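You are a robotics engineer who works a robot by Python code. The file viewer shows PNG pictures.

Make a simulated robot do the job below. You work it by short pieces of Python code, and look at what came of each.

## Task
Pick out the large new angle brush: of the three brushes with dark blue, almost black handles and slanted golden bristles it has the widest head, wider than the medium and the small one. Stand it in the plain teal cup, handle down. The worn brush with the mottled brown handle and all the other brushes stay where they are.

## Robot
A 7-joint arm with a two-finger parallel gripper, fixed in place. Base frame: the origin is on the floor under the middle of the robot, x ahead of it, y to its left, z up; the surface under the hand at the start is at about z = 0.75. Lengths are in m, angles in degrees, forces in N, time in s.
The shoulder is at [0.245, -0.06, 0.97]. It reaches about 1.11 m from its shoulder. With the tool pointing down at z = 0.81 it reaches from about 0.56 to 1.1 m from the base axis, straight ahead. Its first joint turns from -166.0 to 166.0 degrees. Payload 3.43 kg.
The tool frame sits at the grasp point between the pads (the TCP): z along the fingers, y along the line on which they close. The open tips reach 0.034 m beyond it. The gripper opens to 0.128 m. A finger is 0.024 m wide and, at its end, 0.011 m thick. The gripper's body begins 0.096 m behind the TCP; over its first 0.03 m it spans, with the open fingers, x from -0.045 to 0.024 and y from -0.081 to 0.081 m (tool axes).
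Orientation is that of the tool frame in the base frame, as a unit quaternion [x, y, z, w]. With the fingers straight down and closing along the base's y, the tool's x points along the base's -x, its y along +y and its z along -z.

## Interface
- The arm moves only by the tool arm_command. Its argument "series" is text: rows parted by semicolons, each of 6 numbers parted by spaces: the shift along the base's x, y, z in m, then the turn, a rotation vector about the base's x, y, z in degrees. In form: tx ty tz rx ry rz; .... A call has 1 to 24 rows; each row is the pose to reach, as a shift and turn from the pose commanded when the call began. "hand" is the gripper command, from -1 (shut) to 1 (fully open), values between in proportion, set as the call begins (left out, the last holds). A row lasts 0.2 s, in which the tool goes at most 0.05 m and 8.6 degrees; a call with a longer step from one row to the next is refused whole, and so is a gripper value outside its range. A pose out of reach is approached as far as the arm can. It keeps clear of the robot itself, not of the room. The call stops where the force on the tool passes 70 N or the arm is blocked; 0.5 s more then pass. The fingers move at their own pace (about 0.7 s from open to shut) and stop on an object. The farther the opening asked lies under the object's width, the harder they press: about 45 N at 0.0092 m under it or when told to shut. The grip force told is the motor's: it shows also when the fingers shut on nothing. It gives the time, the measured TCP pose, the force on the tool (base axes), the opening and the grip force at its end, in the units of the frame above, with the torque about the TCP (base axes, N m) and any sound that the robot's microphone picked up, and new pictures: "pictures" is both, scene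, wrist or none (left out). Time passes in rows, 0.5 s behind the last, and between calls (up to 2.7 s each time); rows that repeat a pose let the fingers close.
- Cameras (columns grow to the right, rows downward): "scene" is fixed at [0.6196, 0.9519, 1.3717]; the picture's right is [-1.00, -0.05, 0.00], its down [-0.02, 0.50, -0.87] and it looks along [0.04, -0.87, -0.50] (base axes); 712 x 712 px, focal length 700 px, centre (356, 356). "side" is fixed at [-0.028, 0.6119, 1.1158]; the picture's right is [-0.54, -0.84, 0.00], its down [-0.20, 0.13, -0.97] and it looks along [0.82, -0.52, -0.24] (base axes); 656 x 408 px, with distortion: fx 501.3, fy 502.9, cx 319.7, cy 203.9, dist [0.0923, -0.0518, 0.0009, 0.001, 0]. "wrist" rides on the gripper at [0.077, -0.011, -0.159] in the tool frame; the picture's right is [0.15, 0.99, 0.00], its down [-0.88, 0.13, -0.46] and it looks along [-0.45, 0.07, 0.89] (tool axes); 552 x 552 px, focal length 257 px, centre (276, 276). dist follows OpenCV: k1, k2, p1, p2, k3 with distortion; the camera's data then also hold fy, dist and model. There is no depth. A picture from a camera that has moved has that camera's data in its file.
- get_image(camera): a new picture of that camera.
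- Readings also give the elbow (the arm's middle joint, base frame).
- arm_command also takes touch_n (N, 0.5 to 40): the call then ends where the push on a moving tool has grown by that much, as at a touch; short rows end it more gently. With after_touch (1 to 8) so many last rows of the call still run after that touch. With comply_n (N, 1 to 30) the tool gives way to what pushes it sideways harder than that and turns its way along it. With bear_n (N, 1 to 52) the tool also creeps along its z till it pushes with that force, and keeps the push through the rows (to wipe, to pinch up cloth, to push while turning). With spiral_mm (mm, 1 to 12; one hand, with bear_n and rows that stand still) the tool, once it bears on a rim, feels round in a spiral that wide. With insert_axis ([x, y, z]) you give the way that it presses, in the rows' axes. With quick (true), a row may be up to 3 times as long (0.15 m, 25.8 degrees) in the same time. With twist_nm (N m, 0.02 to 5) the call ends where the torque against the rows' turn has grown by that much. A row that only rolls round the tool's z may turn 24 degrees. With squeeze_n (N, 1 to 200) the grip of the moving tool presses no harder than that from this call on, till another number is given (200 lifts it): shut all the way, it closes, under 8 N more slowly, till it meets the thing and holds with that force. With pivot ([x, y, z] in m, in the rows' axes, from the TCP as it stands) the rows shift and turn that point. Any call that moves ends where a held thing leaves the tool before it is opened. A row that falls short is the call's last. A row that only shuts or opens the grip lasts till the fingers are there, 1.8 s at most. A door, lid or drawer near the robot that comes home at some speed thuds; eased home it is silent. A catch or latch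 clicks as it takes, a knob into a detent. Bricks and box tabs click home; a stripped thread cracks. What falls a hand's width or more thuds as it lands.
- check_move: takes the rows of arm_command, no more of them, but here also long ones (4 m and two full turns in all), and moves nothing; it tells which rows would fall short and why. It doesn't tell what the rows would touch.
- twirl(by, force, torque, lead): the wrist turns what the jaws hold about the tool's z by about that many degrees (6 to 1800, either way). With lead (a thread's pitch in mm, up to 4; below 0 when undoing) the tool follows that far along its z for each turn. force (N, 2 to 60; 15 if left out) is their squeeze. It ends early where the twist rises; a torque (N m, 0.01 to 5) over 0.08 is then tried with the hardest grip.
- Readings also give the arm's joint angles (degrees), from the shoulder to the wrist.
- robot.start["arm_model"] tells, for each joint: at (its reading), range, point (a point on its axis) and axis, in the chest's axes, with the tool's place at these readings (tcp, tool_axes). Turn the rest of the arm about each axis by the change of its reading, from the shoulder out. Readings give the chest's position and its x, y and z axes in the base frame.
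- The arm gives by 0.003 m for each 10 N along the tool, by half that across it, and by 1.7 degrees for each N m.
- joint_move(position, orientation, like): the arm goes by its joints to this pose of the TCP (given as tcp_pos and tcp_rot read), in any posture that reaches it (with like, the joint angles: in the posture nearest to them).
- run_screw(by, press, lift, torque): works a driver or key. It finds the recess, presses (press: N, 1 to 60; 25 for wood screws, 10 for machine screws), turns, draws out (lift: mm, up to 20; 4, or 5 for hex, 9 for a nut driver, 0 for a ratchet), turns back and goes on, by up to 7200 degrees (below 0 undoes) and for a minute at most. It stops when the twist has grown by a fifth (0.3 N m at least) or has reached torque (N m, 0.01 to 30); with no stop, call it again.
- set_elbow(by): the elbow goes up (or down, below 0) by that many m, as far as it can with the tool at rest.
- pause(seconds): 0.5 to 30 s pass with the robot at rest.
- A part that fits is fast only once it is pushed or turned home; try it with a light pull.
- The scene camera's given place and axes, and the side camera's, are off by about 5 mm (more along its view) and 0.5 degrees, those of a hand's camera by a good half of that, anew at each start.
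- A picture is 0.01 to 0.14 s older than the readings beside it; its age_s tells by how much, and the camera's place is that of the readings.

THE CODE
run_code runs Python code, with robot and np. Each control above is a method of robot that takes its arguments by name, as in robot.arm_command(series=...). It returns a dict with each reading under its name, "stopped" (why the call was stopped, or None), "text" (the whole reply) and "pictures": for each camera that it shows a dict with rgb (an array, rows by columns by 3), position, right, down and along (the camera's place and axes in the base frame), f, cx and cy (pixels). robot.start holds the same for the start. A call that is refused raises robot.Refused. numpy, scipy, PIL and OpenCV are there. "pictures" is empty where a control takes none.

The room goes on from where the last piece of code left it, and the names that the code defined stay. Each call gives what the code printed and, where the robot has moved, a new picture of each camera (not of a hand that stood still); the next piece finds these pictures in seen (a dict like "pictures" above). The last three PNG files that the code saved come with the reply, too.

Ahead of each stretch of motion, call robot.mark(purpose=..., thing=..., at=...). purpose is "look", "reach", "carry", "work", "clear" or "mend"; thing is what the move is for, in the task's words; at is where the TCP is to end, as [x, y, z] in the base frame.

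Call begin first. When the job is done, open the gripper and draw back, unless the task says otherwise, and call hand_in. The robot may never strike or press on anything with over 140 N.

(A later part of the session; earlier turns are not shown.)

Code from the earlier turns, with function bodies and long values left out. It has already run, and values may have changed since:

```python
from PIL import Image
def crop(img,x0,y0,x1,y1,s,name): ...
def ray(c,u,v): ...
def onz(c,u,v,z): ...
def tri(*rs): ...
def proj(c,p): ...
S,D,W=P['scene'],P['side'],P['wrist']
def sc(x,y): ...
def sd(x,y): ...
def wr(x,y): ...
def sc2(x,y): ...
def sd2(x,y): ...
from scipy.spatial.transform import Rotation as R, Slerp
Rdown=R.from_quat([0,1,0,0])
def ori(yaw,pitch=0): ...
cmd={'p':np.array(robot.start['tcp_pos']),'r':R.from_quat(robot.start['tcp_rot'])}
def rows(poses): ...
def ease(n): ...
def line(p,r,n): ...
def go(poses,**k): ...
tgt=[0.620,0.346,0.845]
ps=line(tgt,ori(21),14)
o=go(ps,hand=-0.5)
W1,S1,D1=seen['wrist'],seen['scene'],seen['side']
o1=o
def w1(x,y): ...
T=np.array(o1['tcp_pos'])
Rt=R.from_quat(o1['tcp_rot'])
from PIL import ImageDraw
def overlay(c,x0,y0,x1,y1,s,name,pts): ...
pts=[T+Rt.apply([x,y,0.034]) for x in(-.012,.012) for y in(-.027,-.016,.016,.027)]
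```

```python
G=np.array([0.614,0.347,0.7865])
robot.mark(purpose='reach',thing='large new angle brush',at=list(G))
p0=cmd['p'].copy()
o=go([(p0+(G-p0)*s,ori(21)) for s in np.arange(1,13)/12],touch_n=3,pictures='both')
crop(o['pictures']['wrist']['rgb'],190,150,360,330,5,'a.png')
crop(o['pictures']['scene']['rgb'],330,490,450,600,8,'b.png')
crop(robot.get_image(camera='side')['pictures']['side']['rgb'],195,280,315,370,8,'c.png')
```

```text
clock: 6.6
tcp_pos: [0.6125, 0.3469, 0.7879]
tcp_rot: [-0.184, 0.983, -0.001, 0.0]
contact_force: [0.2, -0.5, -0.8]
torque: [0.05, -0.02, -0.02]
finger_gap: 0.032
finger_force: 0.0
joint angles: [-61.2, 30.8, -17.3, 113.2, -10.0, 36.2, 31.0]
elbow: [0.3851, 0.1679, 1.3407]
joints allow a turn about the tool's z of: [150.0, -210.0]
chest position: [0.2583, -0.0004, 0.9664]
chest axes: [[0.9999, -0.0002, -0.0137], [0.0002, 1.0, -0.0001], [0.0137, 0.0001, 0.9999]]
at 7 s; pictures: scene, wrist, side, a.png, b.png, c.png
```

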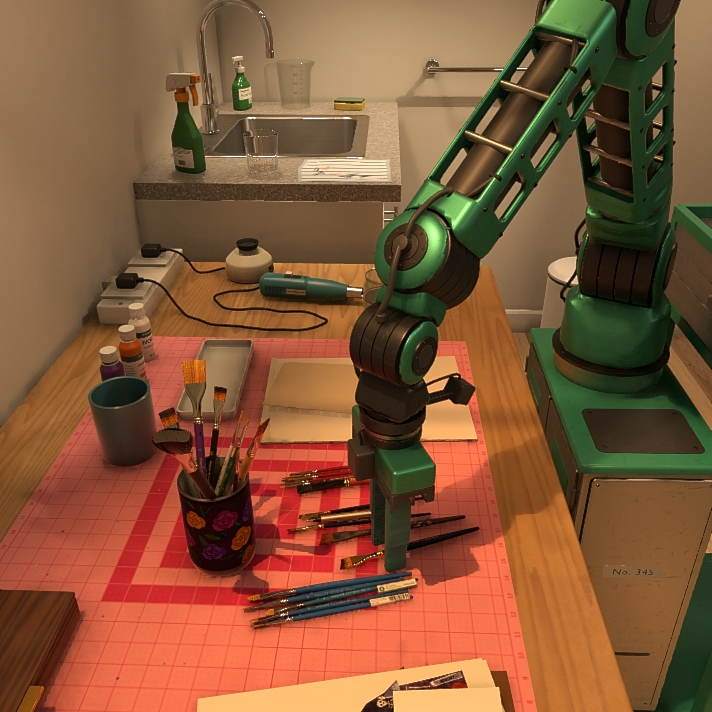

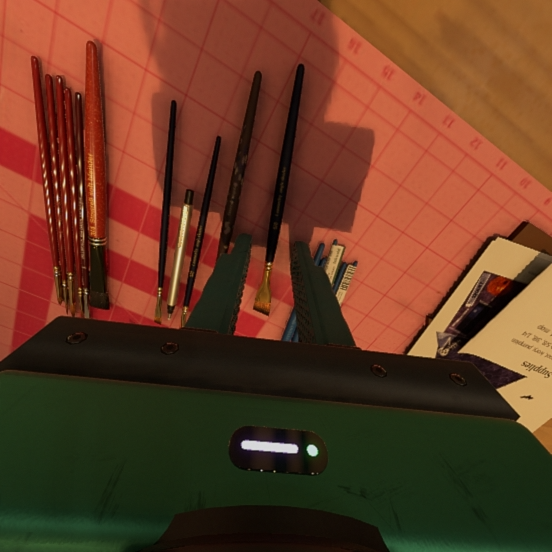

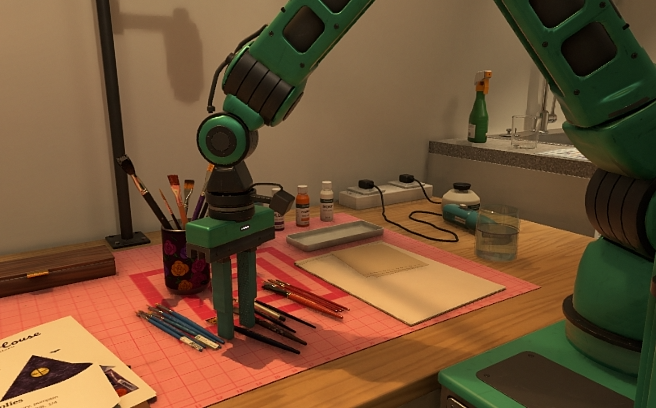

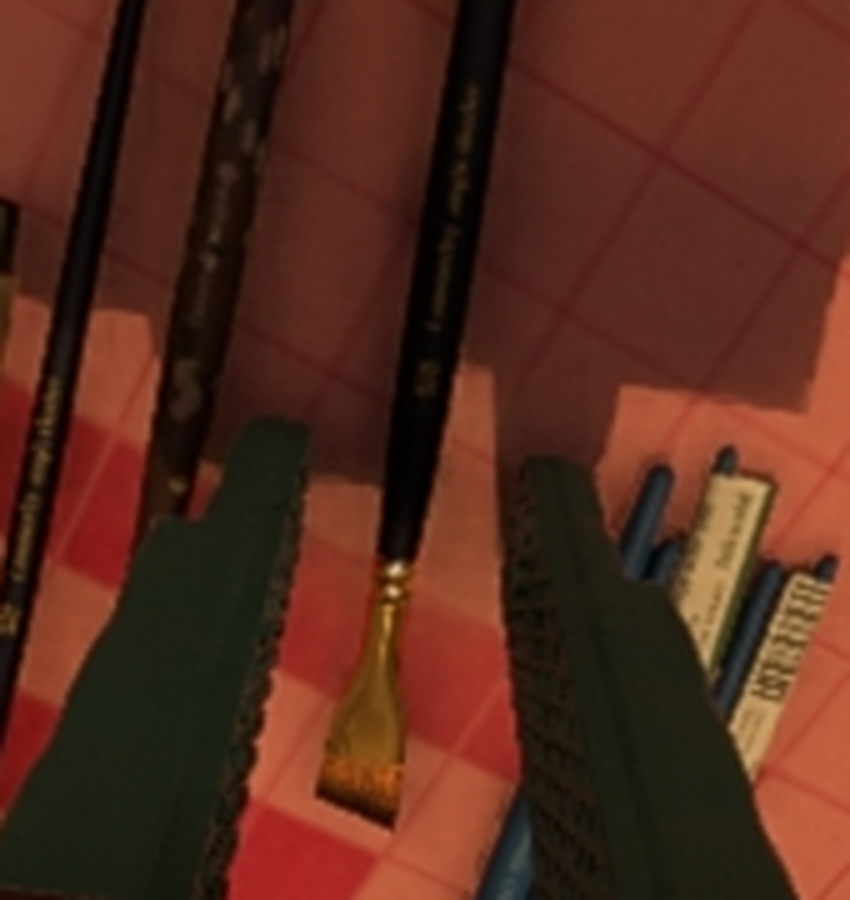

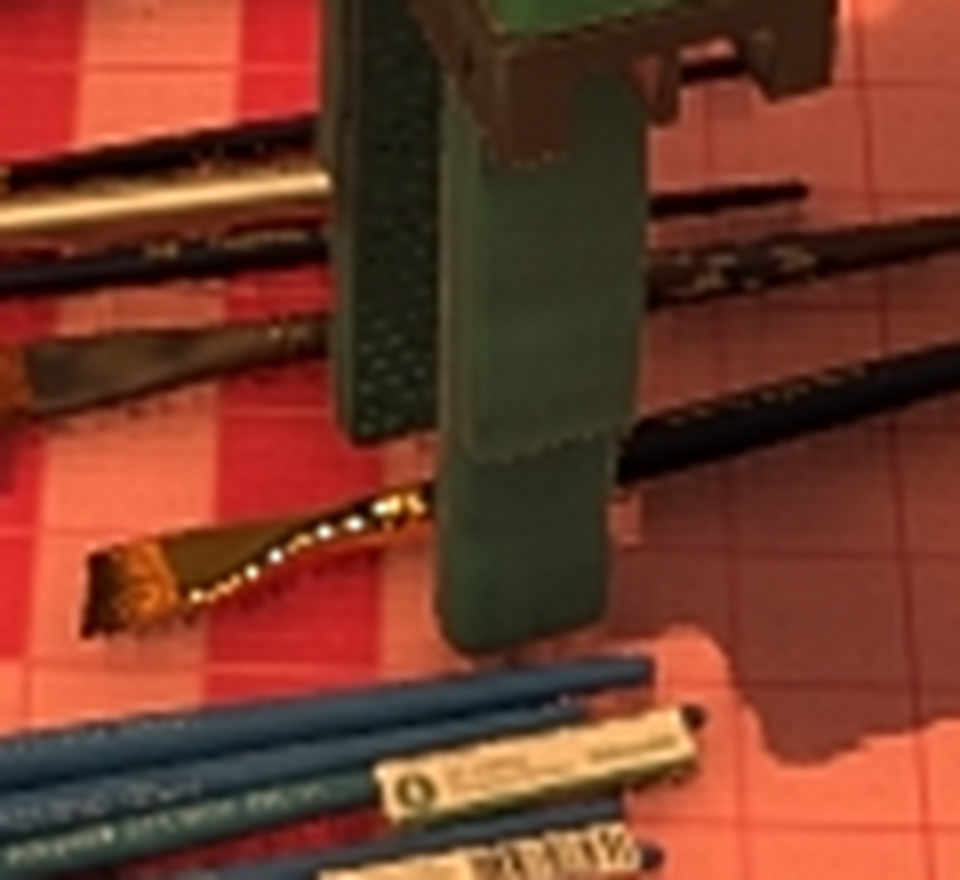

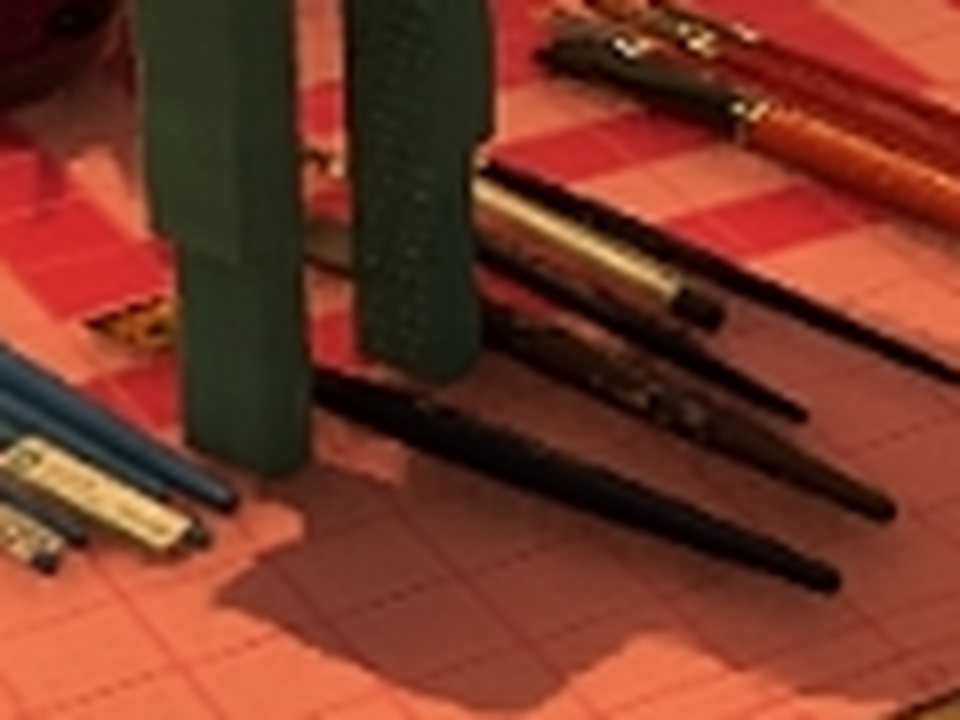

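```python
G2=G-[0,0,0.001]
robot.mark(purpose='reach',thing='large new angle brush',at=list(G2))
o=go([(G2,ori(21))]*5,hand=-1,squeeze_n=20,pictures='wrist')
crop(o['pictures']['wrist']['rgb'],190,40,360,330,4,'a.png')
```

```text
clock: 8.1
tcp_pos: [0.6127, 0.3467, 0.7874]
tcp_rot: [-0.184, 0.983, -0.001, 0.0]
contact_force: [0.5, -0.6, -1.1]
mean force: [-0.24, 0.02, -0.12]
torque: [-0.04, 0.03, -0.01]
finger_gap: 0.0083
finger_force: 3.3
joint angles: [-61.1, 30.8, -17.3, 113.3, -10.0, 36.1, 30.9]
elbow: [0.3851, 0.1679, 1.3407]
joints allow a turn about the tool's z of: [150.0, -210.0]
chest position: [0.2583, -0.0004, 0.9663]
chest axes: [[0.9999, -0.0002, -0.0137], [0.0002, 1.0, 0.0], [0.0137, 0.0, 0.9999]]
at 8 s; pictures: scene, wrist, side, a.png
```

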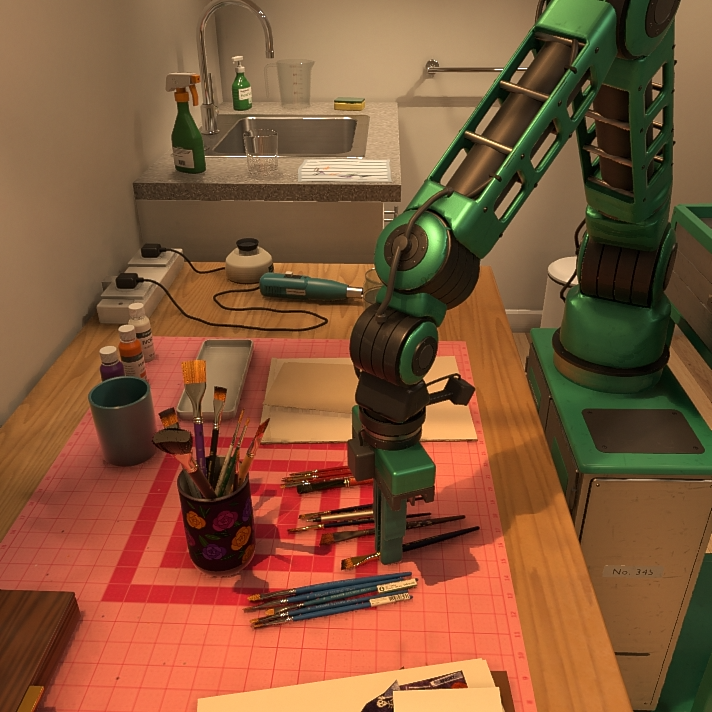

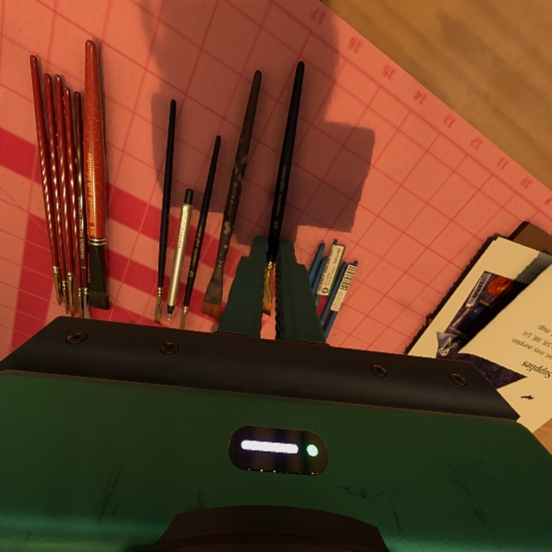

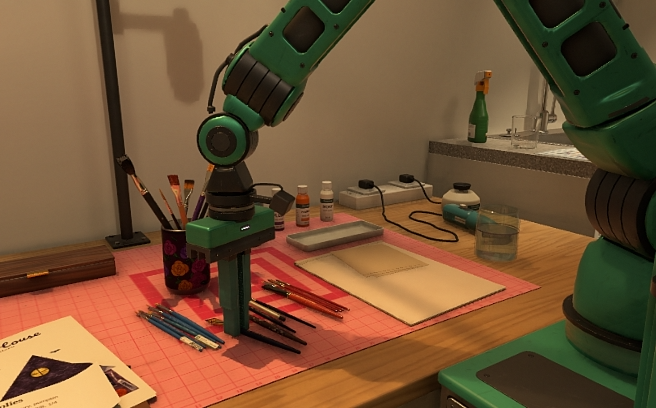

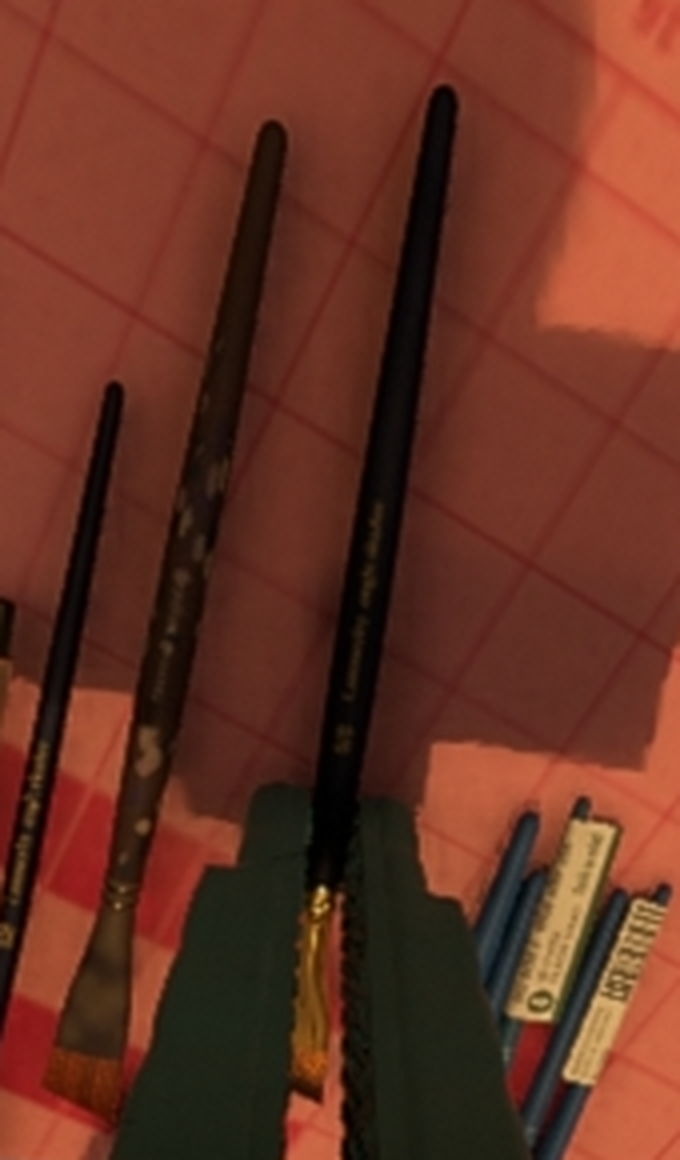

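```python
g=robot.get_image(camera='wrist'); print(g['text'],g.get('finger_force'),g.get('finger_gap'))
C=np.array([0.983,0.159,0.85]); hd=np.array([np.cos(np.radians(21)),np.sin(np.radians(21)),0])
e_t=np.array([0.120,0,0.029])
Rf=ori(21,74)
H=C+hd*0.006+[0,0,0.025]-Rf.apply(e_t); print('hover',H)
cp=[cmd['p'].copy(),cmd['p']+[0,0,0.13],np.array([0.60,0.15,1.02]),np.array([0.82,0.08,1.04]),H]
from math import comb
def bez(cp,s): n=len(cp)-1; return sum(comb(n,i)*s**i*(1-s)**(n-i)*np.array(c) for i,c in enumerate(cp))
def sm(x): x=np.clip(x,0,1); return x*x*(3-2*x)
ps=[(bez(cp,s),ori(21,74*sm((s-0.1)/0.85))) for s in ease(24)]
obs=[np.array([0.805,0.355,0.8])*(1-t)+np.array(q)*t for q in [(0.8334,0.2817,0.973),(0.7315,0.39,0.971),(0.803,0.292,0.946),(0.8575,0.3246,0.9345),tri(sc2(712,315),sd2(586,263))[0]] for t in np.linspace(0,1,10)]
boxes=[((-.045,-.081,-.3),(.05,.081,-.096)),((-.015,-.03,-.096),(.015,.03,.034)),((-.06,-.008,.024),(.12,.008,.034)),((.05,-.035,-.19),(.1,.01,-.14))]
pv,rv=cmd['p'],cmd['r']
for p,r in ps:
    q=r.inv().apply(np.array(obs)-p)
    cl=min(np.linalg.norm(q-np.clip(q,a,b),axis=1).min() for a,b in boxes)
    print(p,'step %.3f %.1f'%(np.linalg.norm(p-pv),np.degrees((r*rv.inv()).magnitude())),'clear %.3f'%cl,'end',p+r.apply(e_t)); pv,rv=p,r
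print(robot.check_move(series=rows(ps))['text'])
```

```text
taken None None
hover [0.9935 0.163  0.9983]
[0.614  0.347  0.7877] step 0.002 0.0 clear 0.080 end [0.502  0.304  0.7587]
[0.614  0.3467 0.7943] step 0.007 0.0 clear 0.080 end [0.502  0.3037 0.7653]
[0.6139 0.3454 0.8051] step 0.011 0.0 clear 0.081 end [0.5019 0.3024 0.7761]
[0.6139 0.3421 0.8196] step 0.015 0.0 clear 0.082 end [0.5019 0.2991 0.7906]
[0.6141 0.3358 0.8373] step 0.019 0.0 clear 0.084 end [0.5021 0.2928 0.8083]
[0.6151 0.3256 0.8577] step 0.023 0.6 clear 0.088 end [0.5034 0.2827 0.8273]
[0.6174 0.311  0.8797] step 0.027 2.0 clear 0.094 end [0.5068 0.2685 0.8453]
[0.6222 0.2922 0.9026] step 0.030 3.5 clear 0.094 end [0.5137 0.2506 0.861 ]
[0.6304 0.2698 0.9252] step 0.033 5.1 clear 0.082 end [0.5257 0.2296 0.8735]
[0.643  0.245  0.9467] step 0.035 6.5 clear 0.076 end [0.5445 0.2072 0.8826]
[0.6608 0.2194 0.9662] step 0.037 7.7 clear 0.085 end [0.5712 0.1851 0.8885]
[0.684  0.1949 0.9829] step 0.038 8.3 clear 0.096 end [0.6058 0.1649 0.8921]
[0.7124 0.173  0.9963] step 0.038 8.5 clear 0.106 end [0.6476 0.1481 0.8941]
[0.7451 0.1551 1.0062] step 0.039 8.1 clear 0.110 end [0.6945 0.1357 0.8953]
[0.7809 0.1422 1.0126] step 0.039 7.3 clear 0.108 end [0.7438 0.128  0.8957]
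[0.818  0.1346 1.0158] step 0.038 6.0 clear 0.111 end [0.7925 0.1248 0.8954]
[0.8547 0.132  1.0162] step 0.037 4.6 clear 0.119 end [0.8383 0.1257 0.894 ]
[0.8891 0.1336 1.0146] step 0.035 3.1 clear 0.130 end [0.879  0.1297 0.8916]
[0.92   0.1384 1.0115] step 0.031 1.8 clear 0.115 end [0.9134 0.1358 0.8883]
[0.9461 0.1449 1.0078] step 0.027 0.7 clear 0.101 end [0.941  0.1429 0.8845]
[0.9667 0.1517 1.0041] step 0.022 0.1 clear 0.093 end [0.9619 0.1498 0.8808]
[0.9816 0.1576 1.0011] step 0.016 0.0 clear 0.089 end [0.9767 0.1558 0.8777]
[0.9905 0.1616 0.9991] step 0.010 0.0 clear 0.088 end [0.9856 0.1597 0.8757]
[0.9935 0.163  0.9983] step 0.003 0.0 clear 0.087 end [0.9886 0.1612 0.875 ]
every row is in reach
at 8 s; pictures: scene, wrist, side
```

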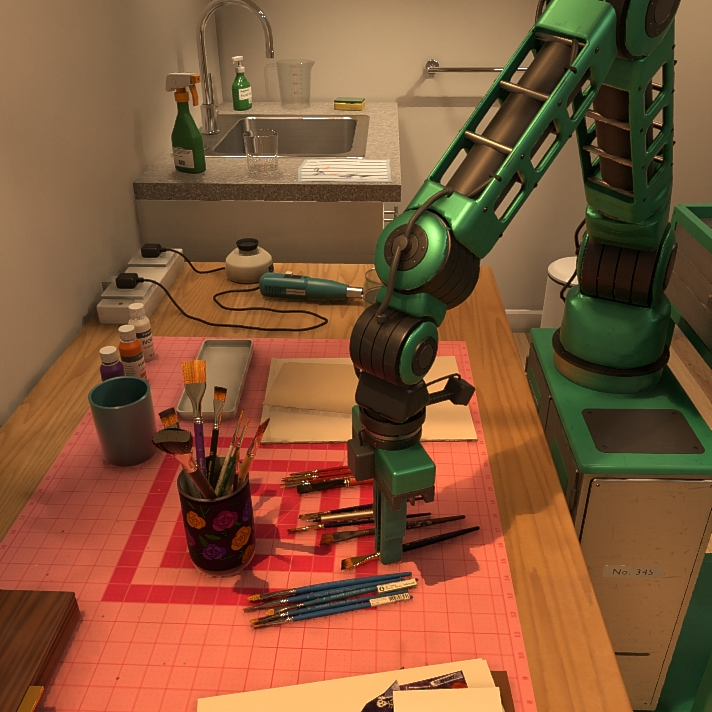

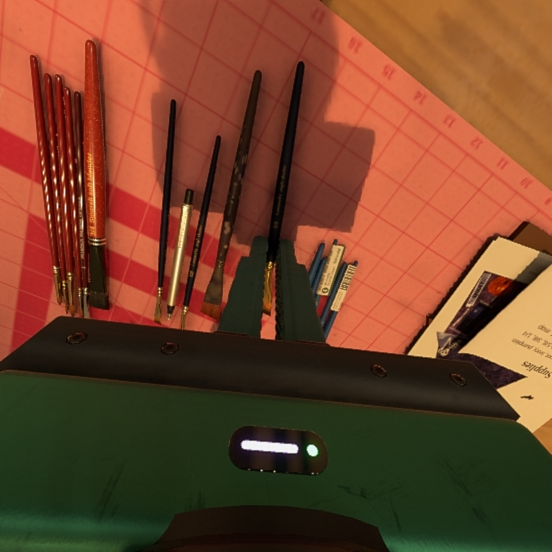

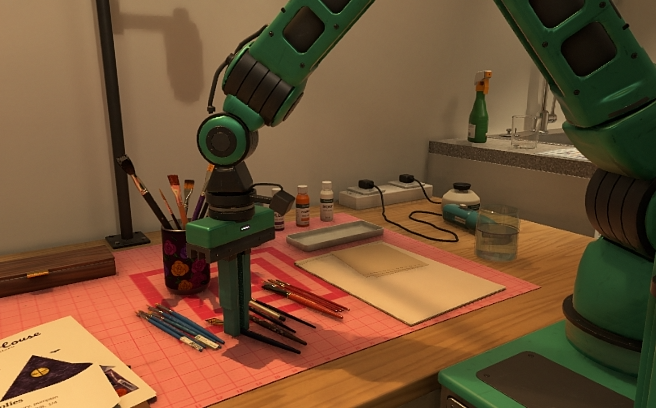

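```python
robot.mark(purpose='carry',thing='large new angle brush',at=list(H))
o=go(ps,pictures='both')
S2,W2=o['pictures']['scene'],o['pictures']['wrist'];D2=robot.get_image(camera='side')['pictures']['side']
T=np.array(o['tcp_pos']);Rt=R.from_quat(o['tcp_rot'])
pts=[T+Rt.apply(e_t),C]+[T+Rt.apply([x,y,0.034]) for x in(-.012,.012) for y in(-.015,.015)]
overlay(S2,30,210,230,480,4,'a.png',pts)
overlay(D2,180,80,330,260,6,'b.png',pts)
```

```text
clock: 13.4
tcp_pos: [0.993, 0.1626, 0.9975]
tcp_rot: [-0.149, 0.786, 0.11, 0.59]
contact_force: [0.0, -0.5, -0.1]
torque: [0.01, 0.02, -0.02]
finger_gap: 0.0072
finger_force: 31.5
joint angles: [-41.6, 30.4, -38.5, 114.0, -22.1, -35.7, 1.0]
elbow: [0.454, 0.0938, 1.3479]
joints allow a turn about the tool's z of: [180.0, -220.0]
chest position: [0.2584, -0.0004, 0.9663]
chest axes: [[0.9999, -0.0001, -0.0138], [0.0001, 1.0, 0.0], [0.0138, 0.0, 0.9999]]
at 13 s; pictures: scene, wrist, side, a.png, b.png
```

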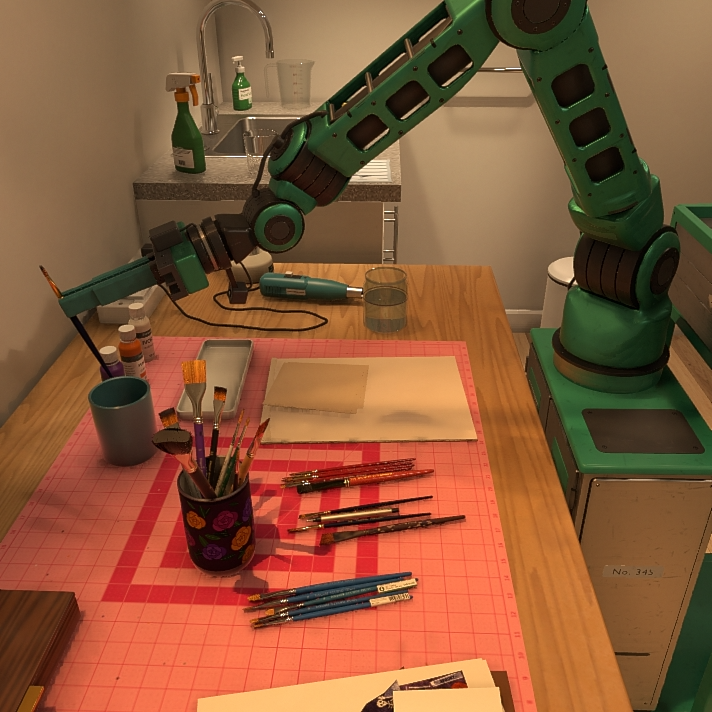

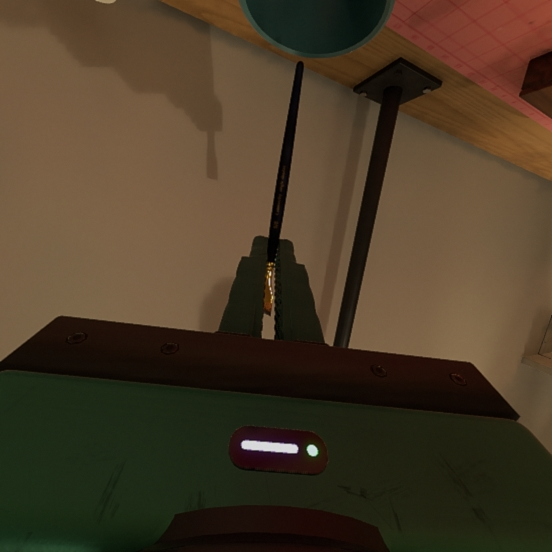

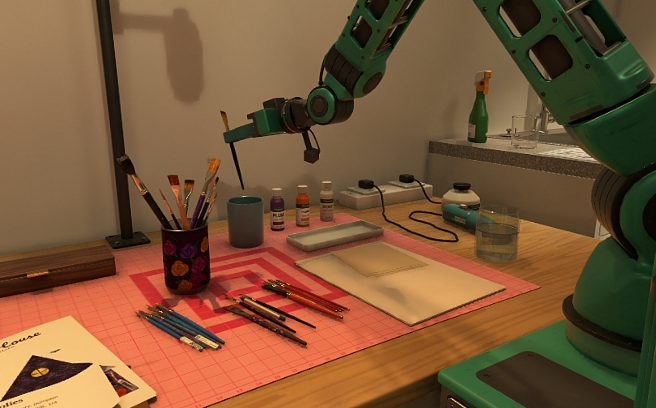

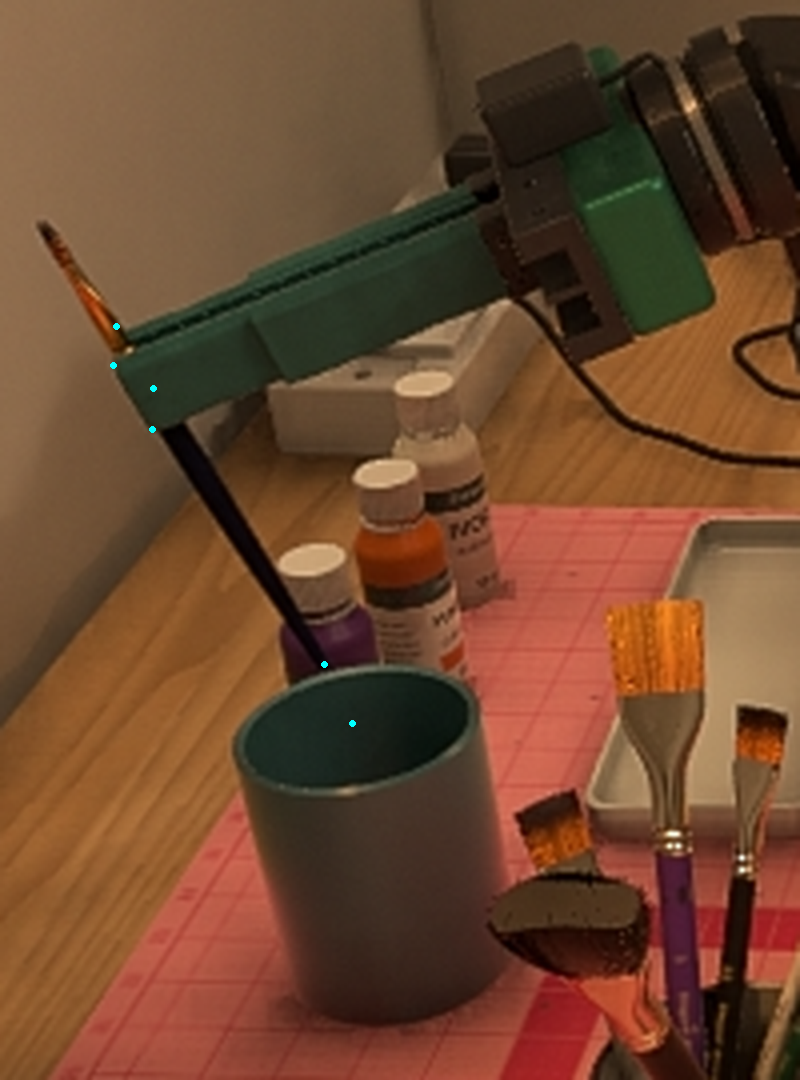

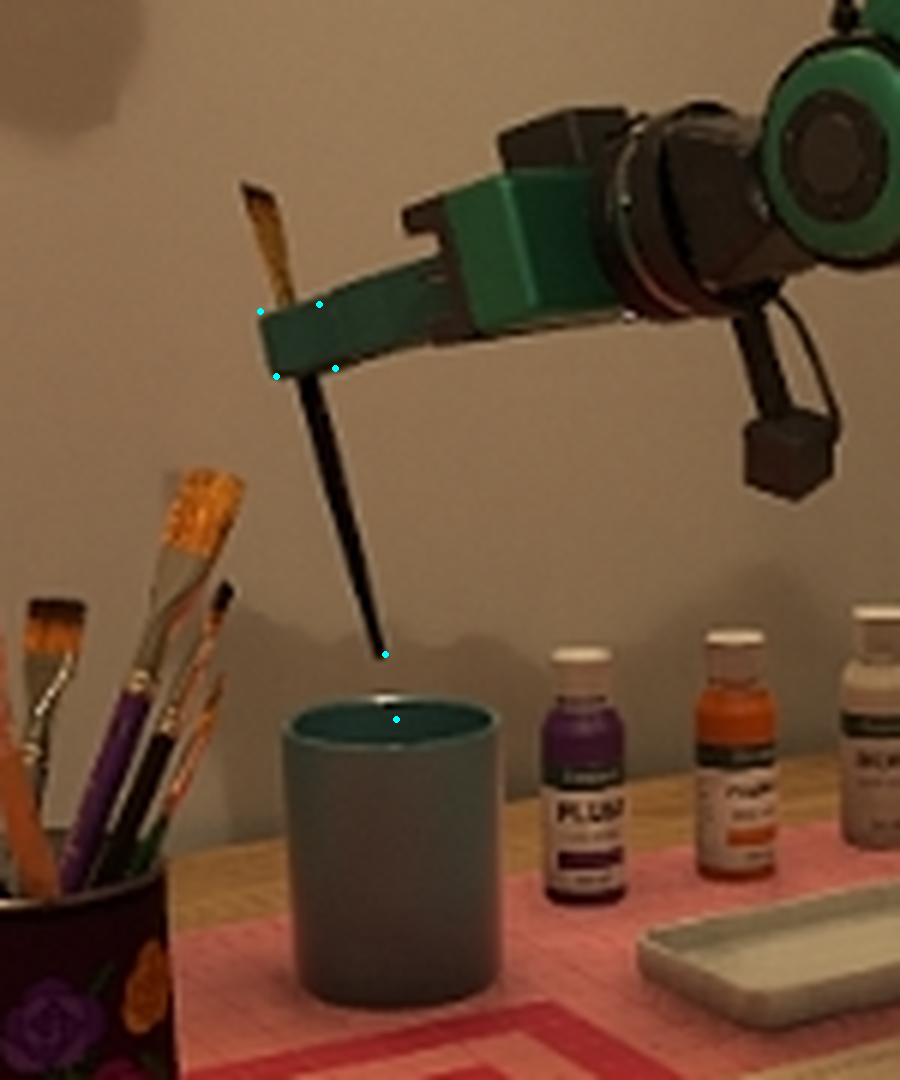

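```python
E=C-hd*0.009
A=np.array([E[0],E[1],0.778])-Rf.apply(e_t); B=A-[0,0,0.024]
robot.mark(purpose='carry',thing='large new angle brush',at=list(B))
o=go(line(A,Rf,7))
if not o['stopped'] and np.linalg.norm(o['contact_force'])<3:
    o=go([(A+(B-A)*s,Rf) for s in np.arange(1,11)/10],touch_n=1.5,pictures='both')
S2=robot.get_image(camera='scene')['pictures']['scene'];D2=robot.get_image(camera='side')['pictures']['side']
T=np.array(o['tcp_pos']);Rt=R.from_quat(o['tcp_rot']);print('end',T+Rt.apply(e_t))
overlay(S2,50,310,230,480,5,'a.png',[])
overlay(D2,200,150,330,260,7,'b.png',[])
```

```text
clock: 15.3
tcp_pos: [0.9793, 0.1558, 0.9011]
tcp_rot: [-0.148, 0.786, 0.109, 0.59]
contact_force: [-0.1, -0.6, -1.0]
torque: [0.05, 0.0, 0.0]
finger_gap: 0.0072
finger_force: 31.4
joint angles: [-39.2, 39.5, -36.2, 118.3, -24.6, -48.7, -0.4]
elbow: [0.5056, 0.1225, 1.3017]
joints allow a turn about the tool's z of: [190.0, -250.0]
chest position: [0.2583, -0.0004, 0.9663]
chest axes: [[0.9999, -0.0001, -0.0138], [0.0001, 1.0, 0.0], [0.0138, 0.0, 0.9999]]
clock: 17.6
tcp_pos: [0.9795, 0.1557, 0.8832]
tcp_rot: [-0.148, 0.786, 0.109, 0.591]
contact_force: [0.2, -0.4, 1.5]
torque: [0.01, -0.01, 0.01]
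finger_gap: 0.0072
finger_force: 31.5
joint angles: [-38.5, 41.6, -35.4, 118.1, -24.8, -50.8, -0.5]
elbow: [0.5179, 0.1239, 1.2889]
joints allow a turn about the tool's z of: [190.0, -250.0]
chest position: [0.2583, -0.0004, 0.9664]
chest axes: [[0.9999, 0.0, -0.0137], [0.0, 1.0, 0.0], [0.0137, 0.0, 0.9999]]
stopped in row 9: the force on the tool changed by as much as was asked; the commanded pose now lies on the row's line, as far along as the tool got
end [0.9745 0.1533 0.7599]
at 18 s; pictures: scene, wrist, side, a.png, b.png
```

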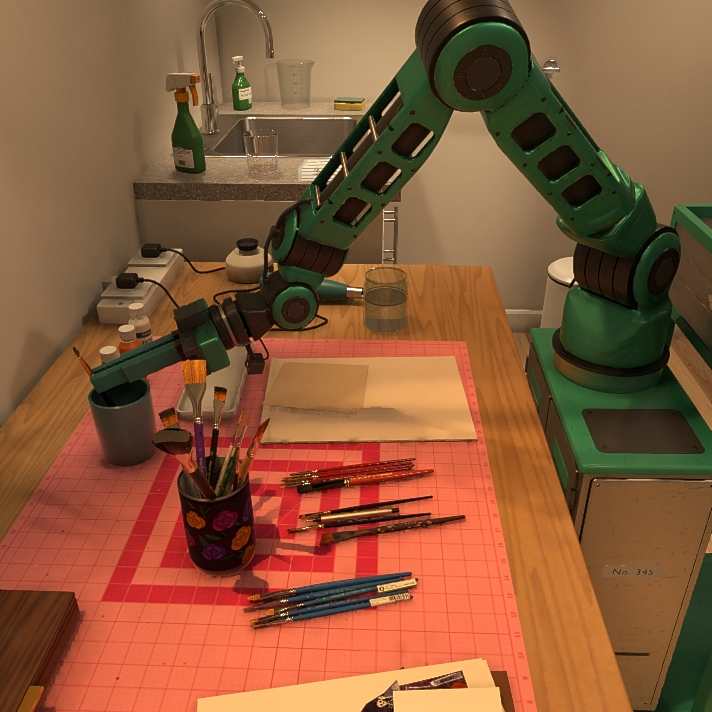

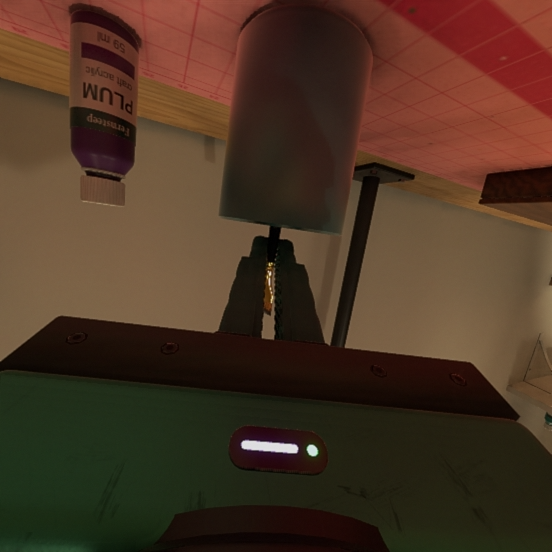

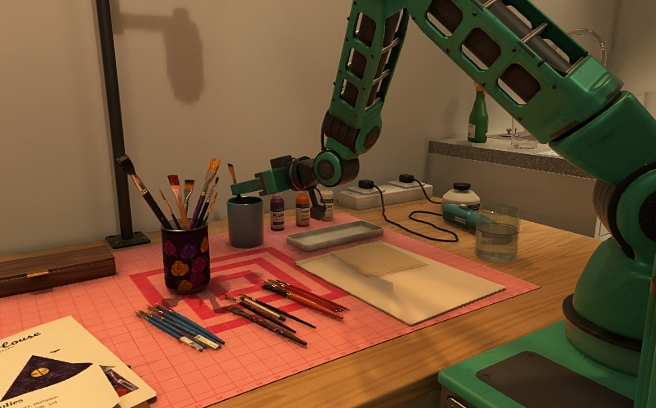

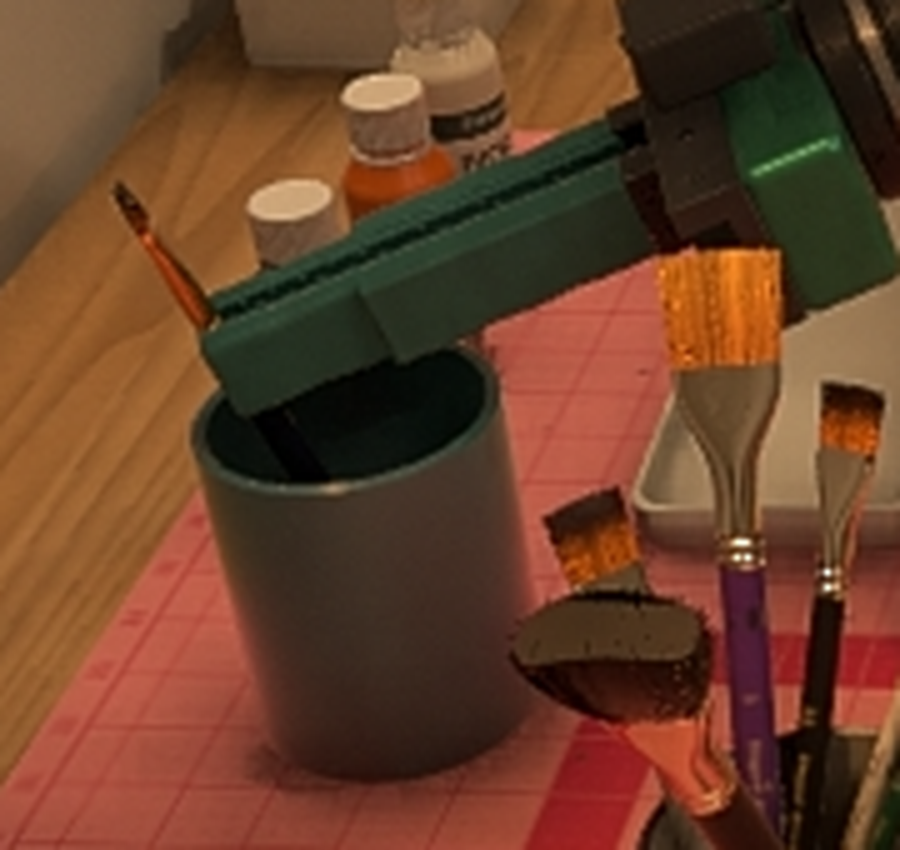

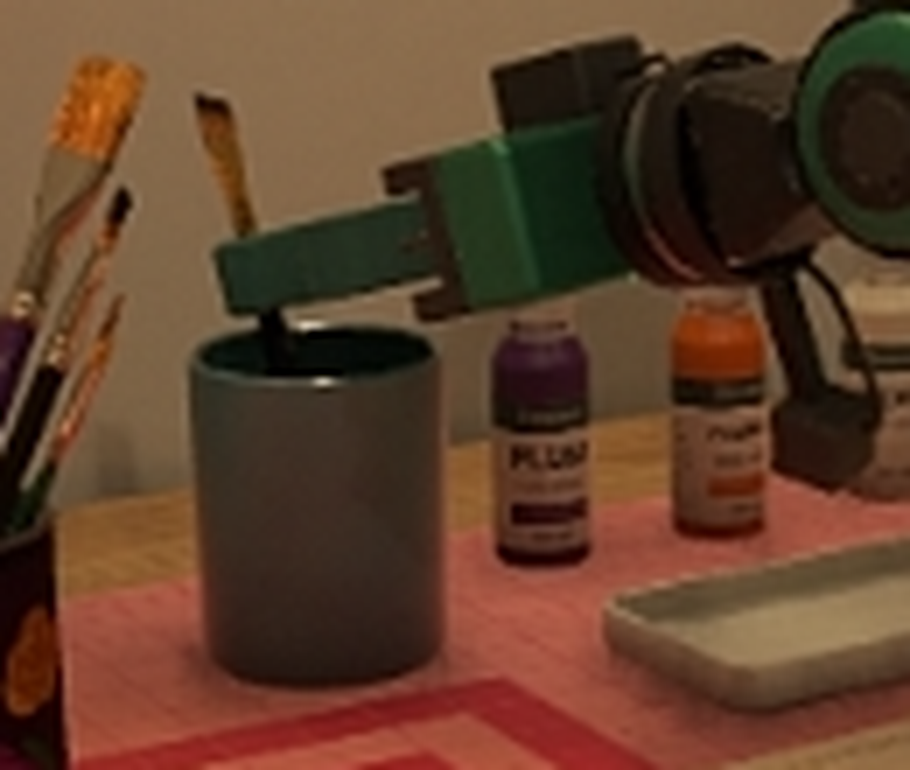

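```python
p0=cmd['p'].copy(); r0=cmd['r']; back=-r0.apply([0,0,1])
F=p0+back*0.13+[0,0,0.07]
robot.mark(purpose='clear',thing='large new angle brush',at=list(F))
o=go([(p0,r0)]*2,hand=-0.35)
if o['finger_gap']>0.02:
    o=go([(bez([p0,p0+back*0.07,F],s),r0) for s in ease(8)],pictures='both')
S2=robot.get_image(camera='scene')['pictures']['scene'];D2=robot.get_image(camera='side')['pictures']['side']
overlay(S2,40,310,230,480,5,'a.png',[])
overlay(D2,190,150,330,260,7,'b.png',[])
Image.fromarray(np.hstack([S['rgb'][340:650,60:500],S2['rgb'][340:650,60:500]])).resize((1760,620),Image.LANCZOS).save('c.png')
```

```text
clock: 18.6
tcp_pos: [0.9783, 0.1558, 0.8827]
tcp_rot: [-0.147, 0.786, 0.109, 0.59]
contact_force: [-0.7, 0.2, -0.5]
mean force: [0.07, -0.17, 0.88]
torque: [-0.02, -0.02, 0.0]
finger_gap: 0.0415
finger_force: 0.0
joint angles: [-38.5, 41.5, -35.3, 118.2, -24.7, -50.7, -0.4]
elbow: [0.5179, 0.1239, 1.2889]
joints allow a turn about the tool's z of: [190.0, -250.0]
chest position: [0.2583, -0.0004, 0.9663]
chest axes: [[0.9999, 0.0, -0.0138], [0.0, 1.0, 0.0], [0.0138, 0.0, 0.9999]]
clock: 20.7
tcp_pos: [0.8623, 0.1107, 0.991]
tcp_rot: [-0.147, 0.786, 0.109, 0.59]
contact_force: [0.0, -0.1, 0.3]
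torque: [0.01, 0.0, 0.02]
finger_gap: 0.0415
finger_force: 0.0
joint angles: [-42.2, 18.4, -40.7, 136.2, -29.1, -44.3, -14.5]
elbow: [0.3914, 0.0341, 1.394]
joints allow a turn about the tool's z of: [180.0, -160.0]
chest position: [0.2583, -0.0004, 0.9664]
chest axes: [[0.9999, 0.0, -0.0137], [0.0, 1.0, 0.0], [0.0137, 0.0, 0.9999]]
at 21 s; pictures: scene, wrist, side, a.png, b.png, c.png
```

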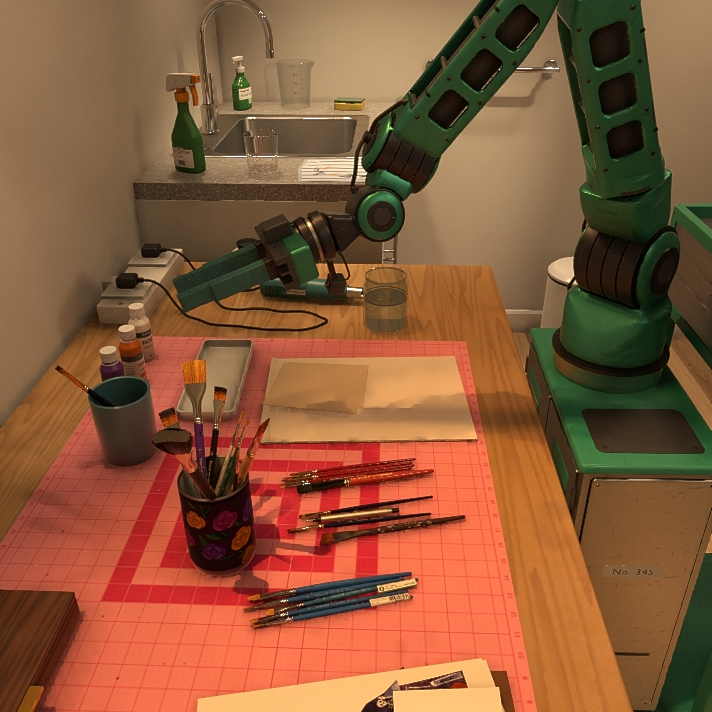

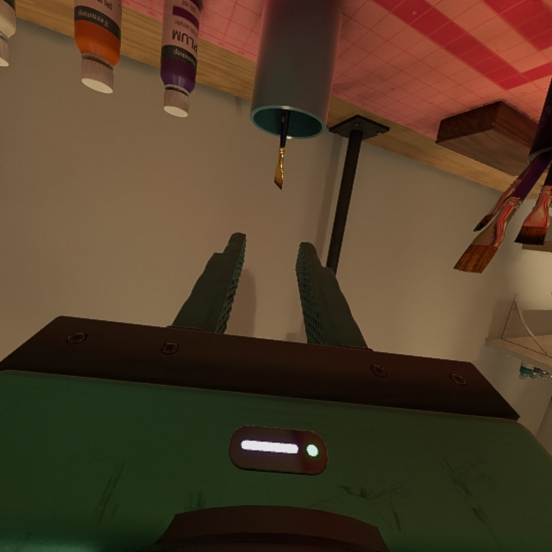

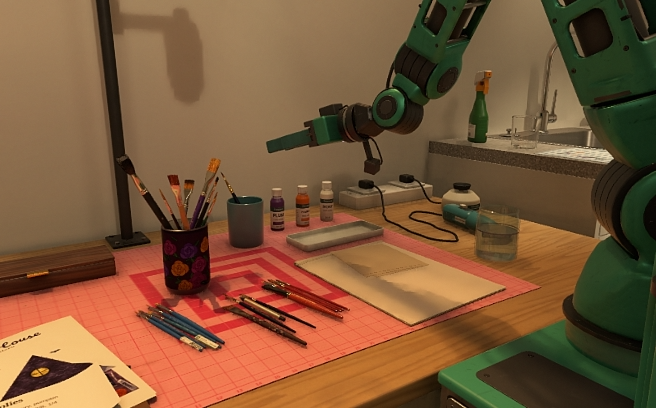

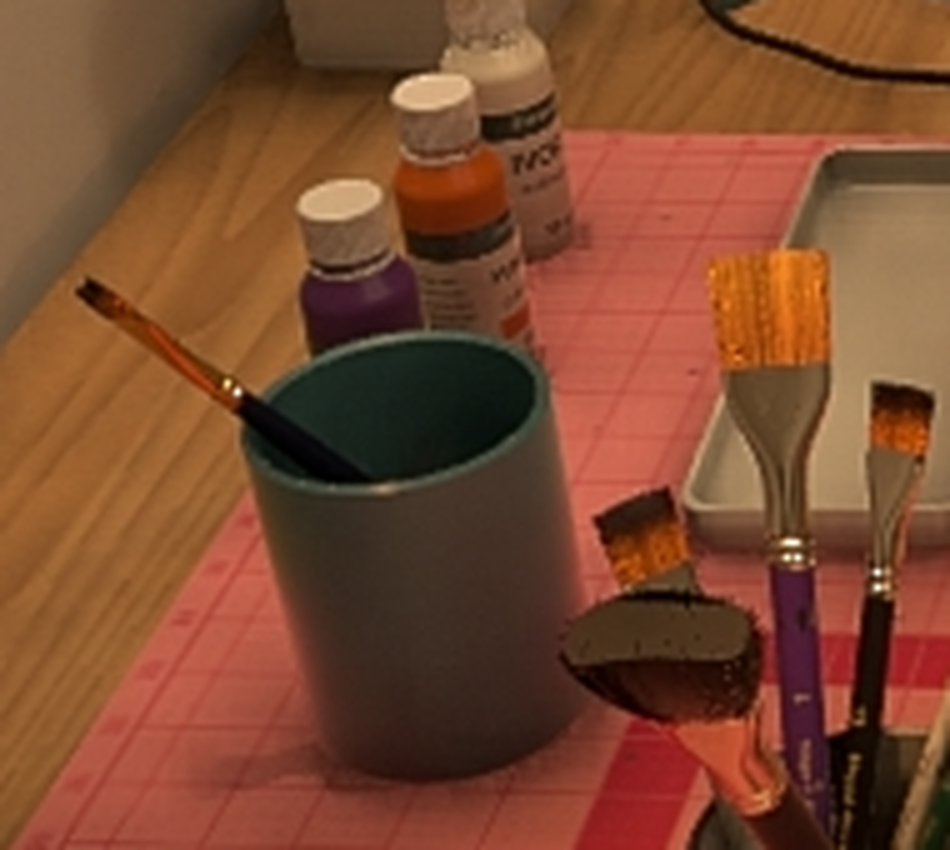

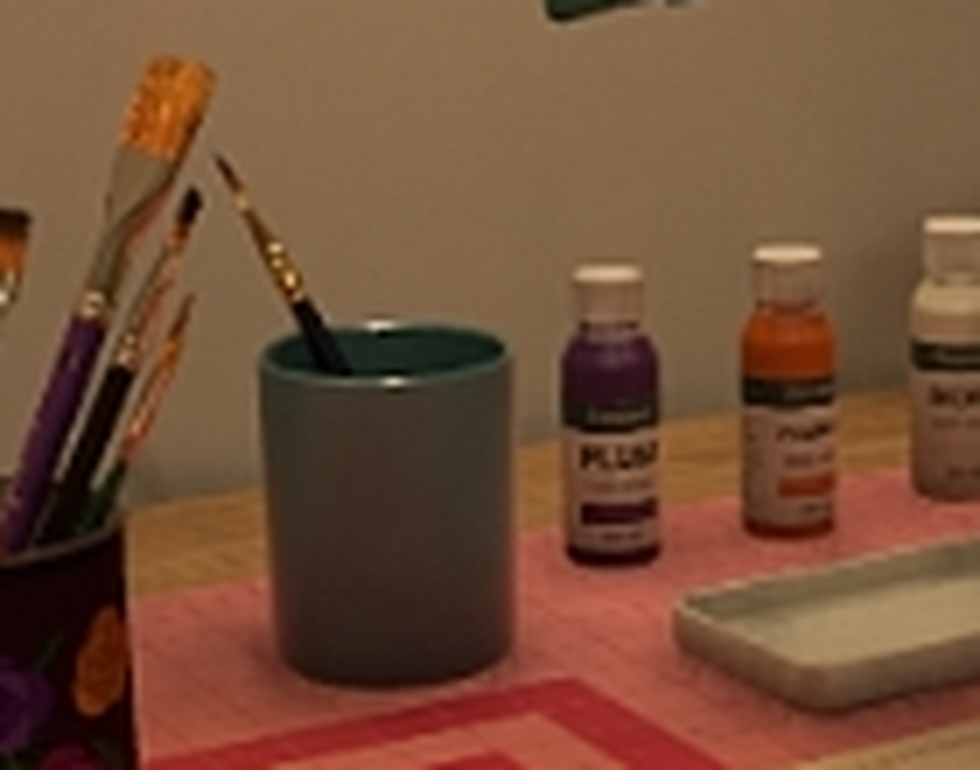

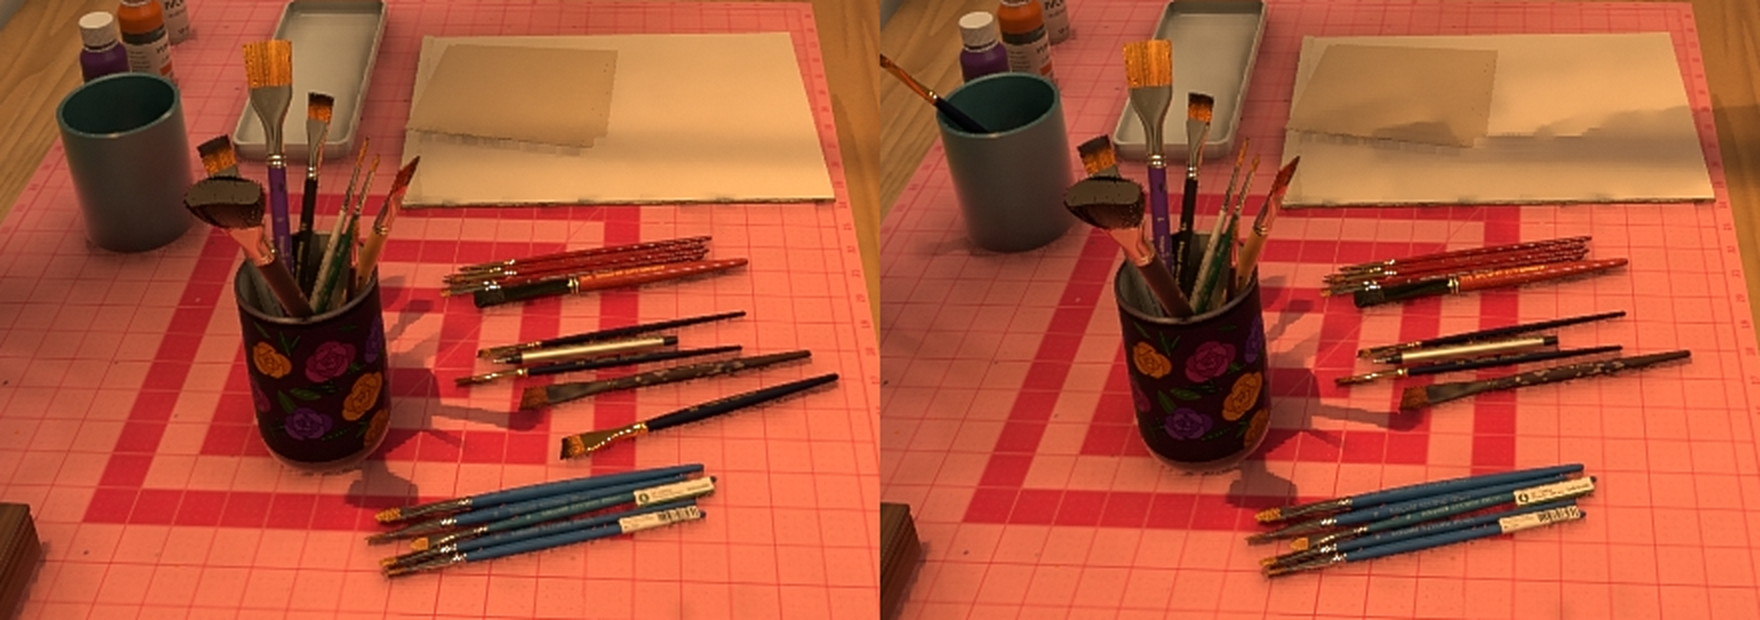

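Request:
hand_in()

```text
Handed in.
```

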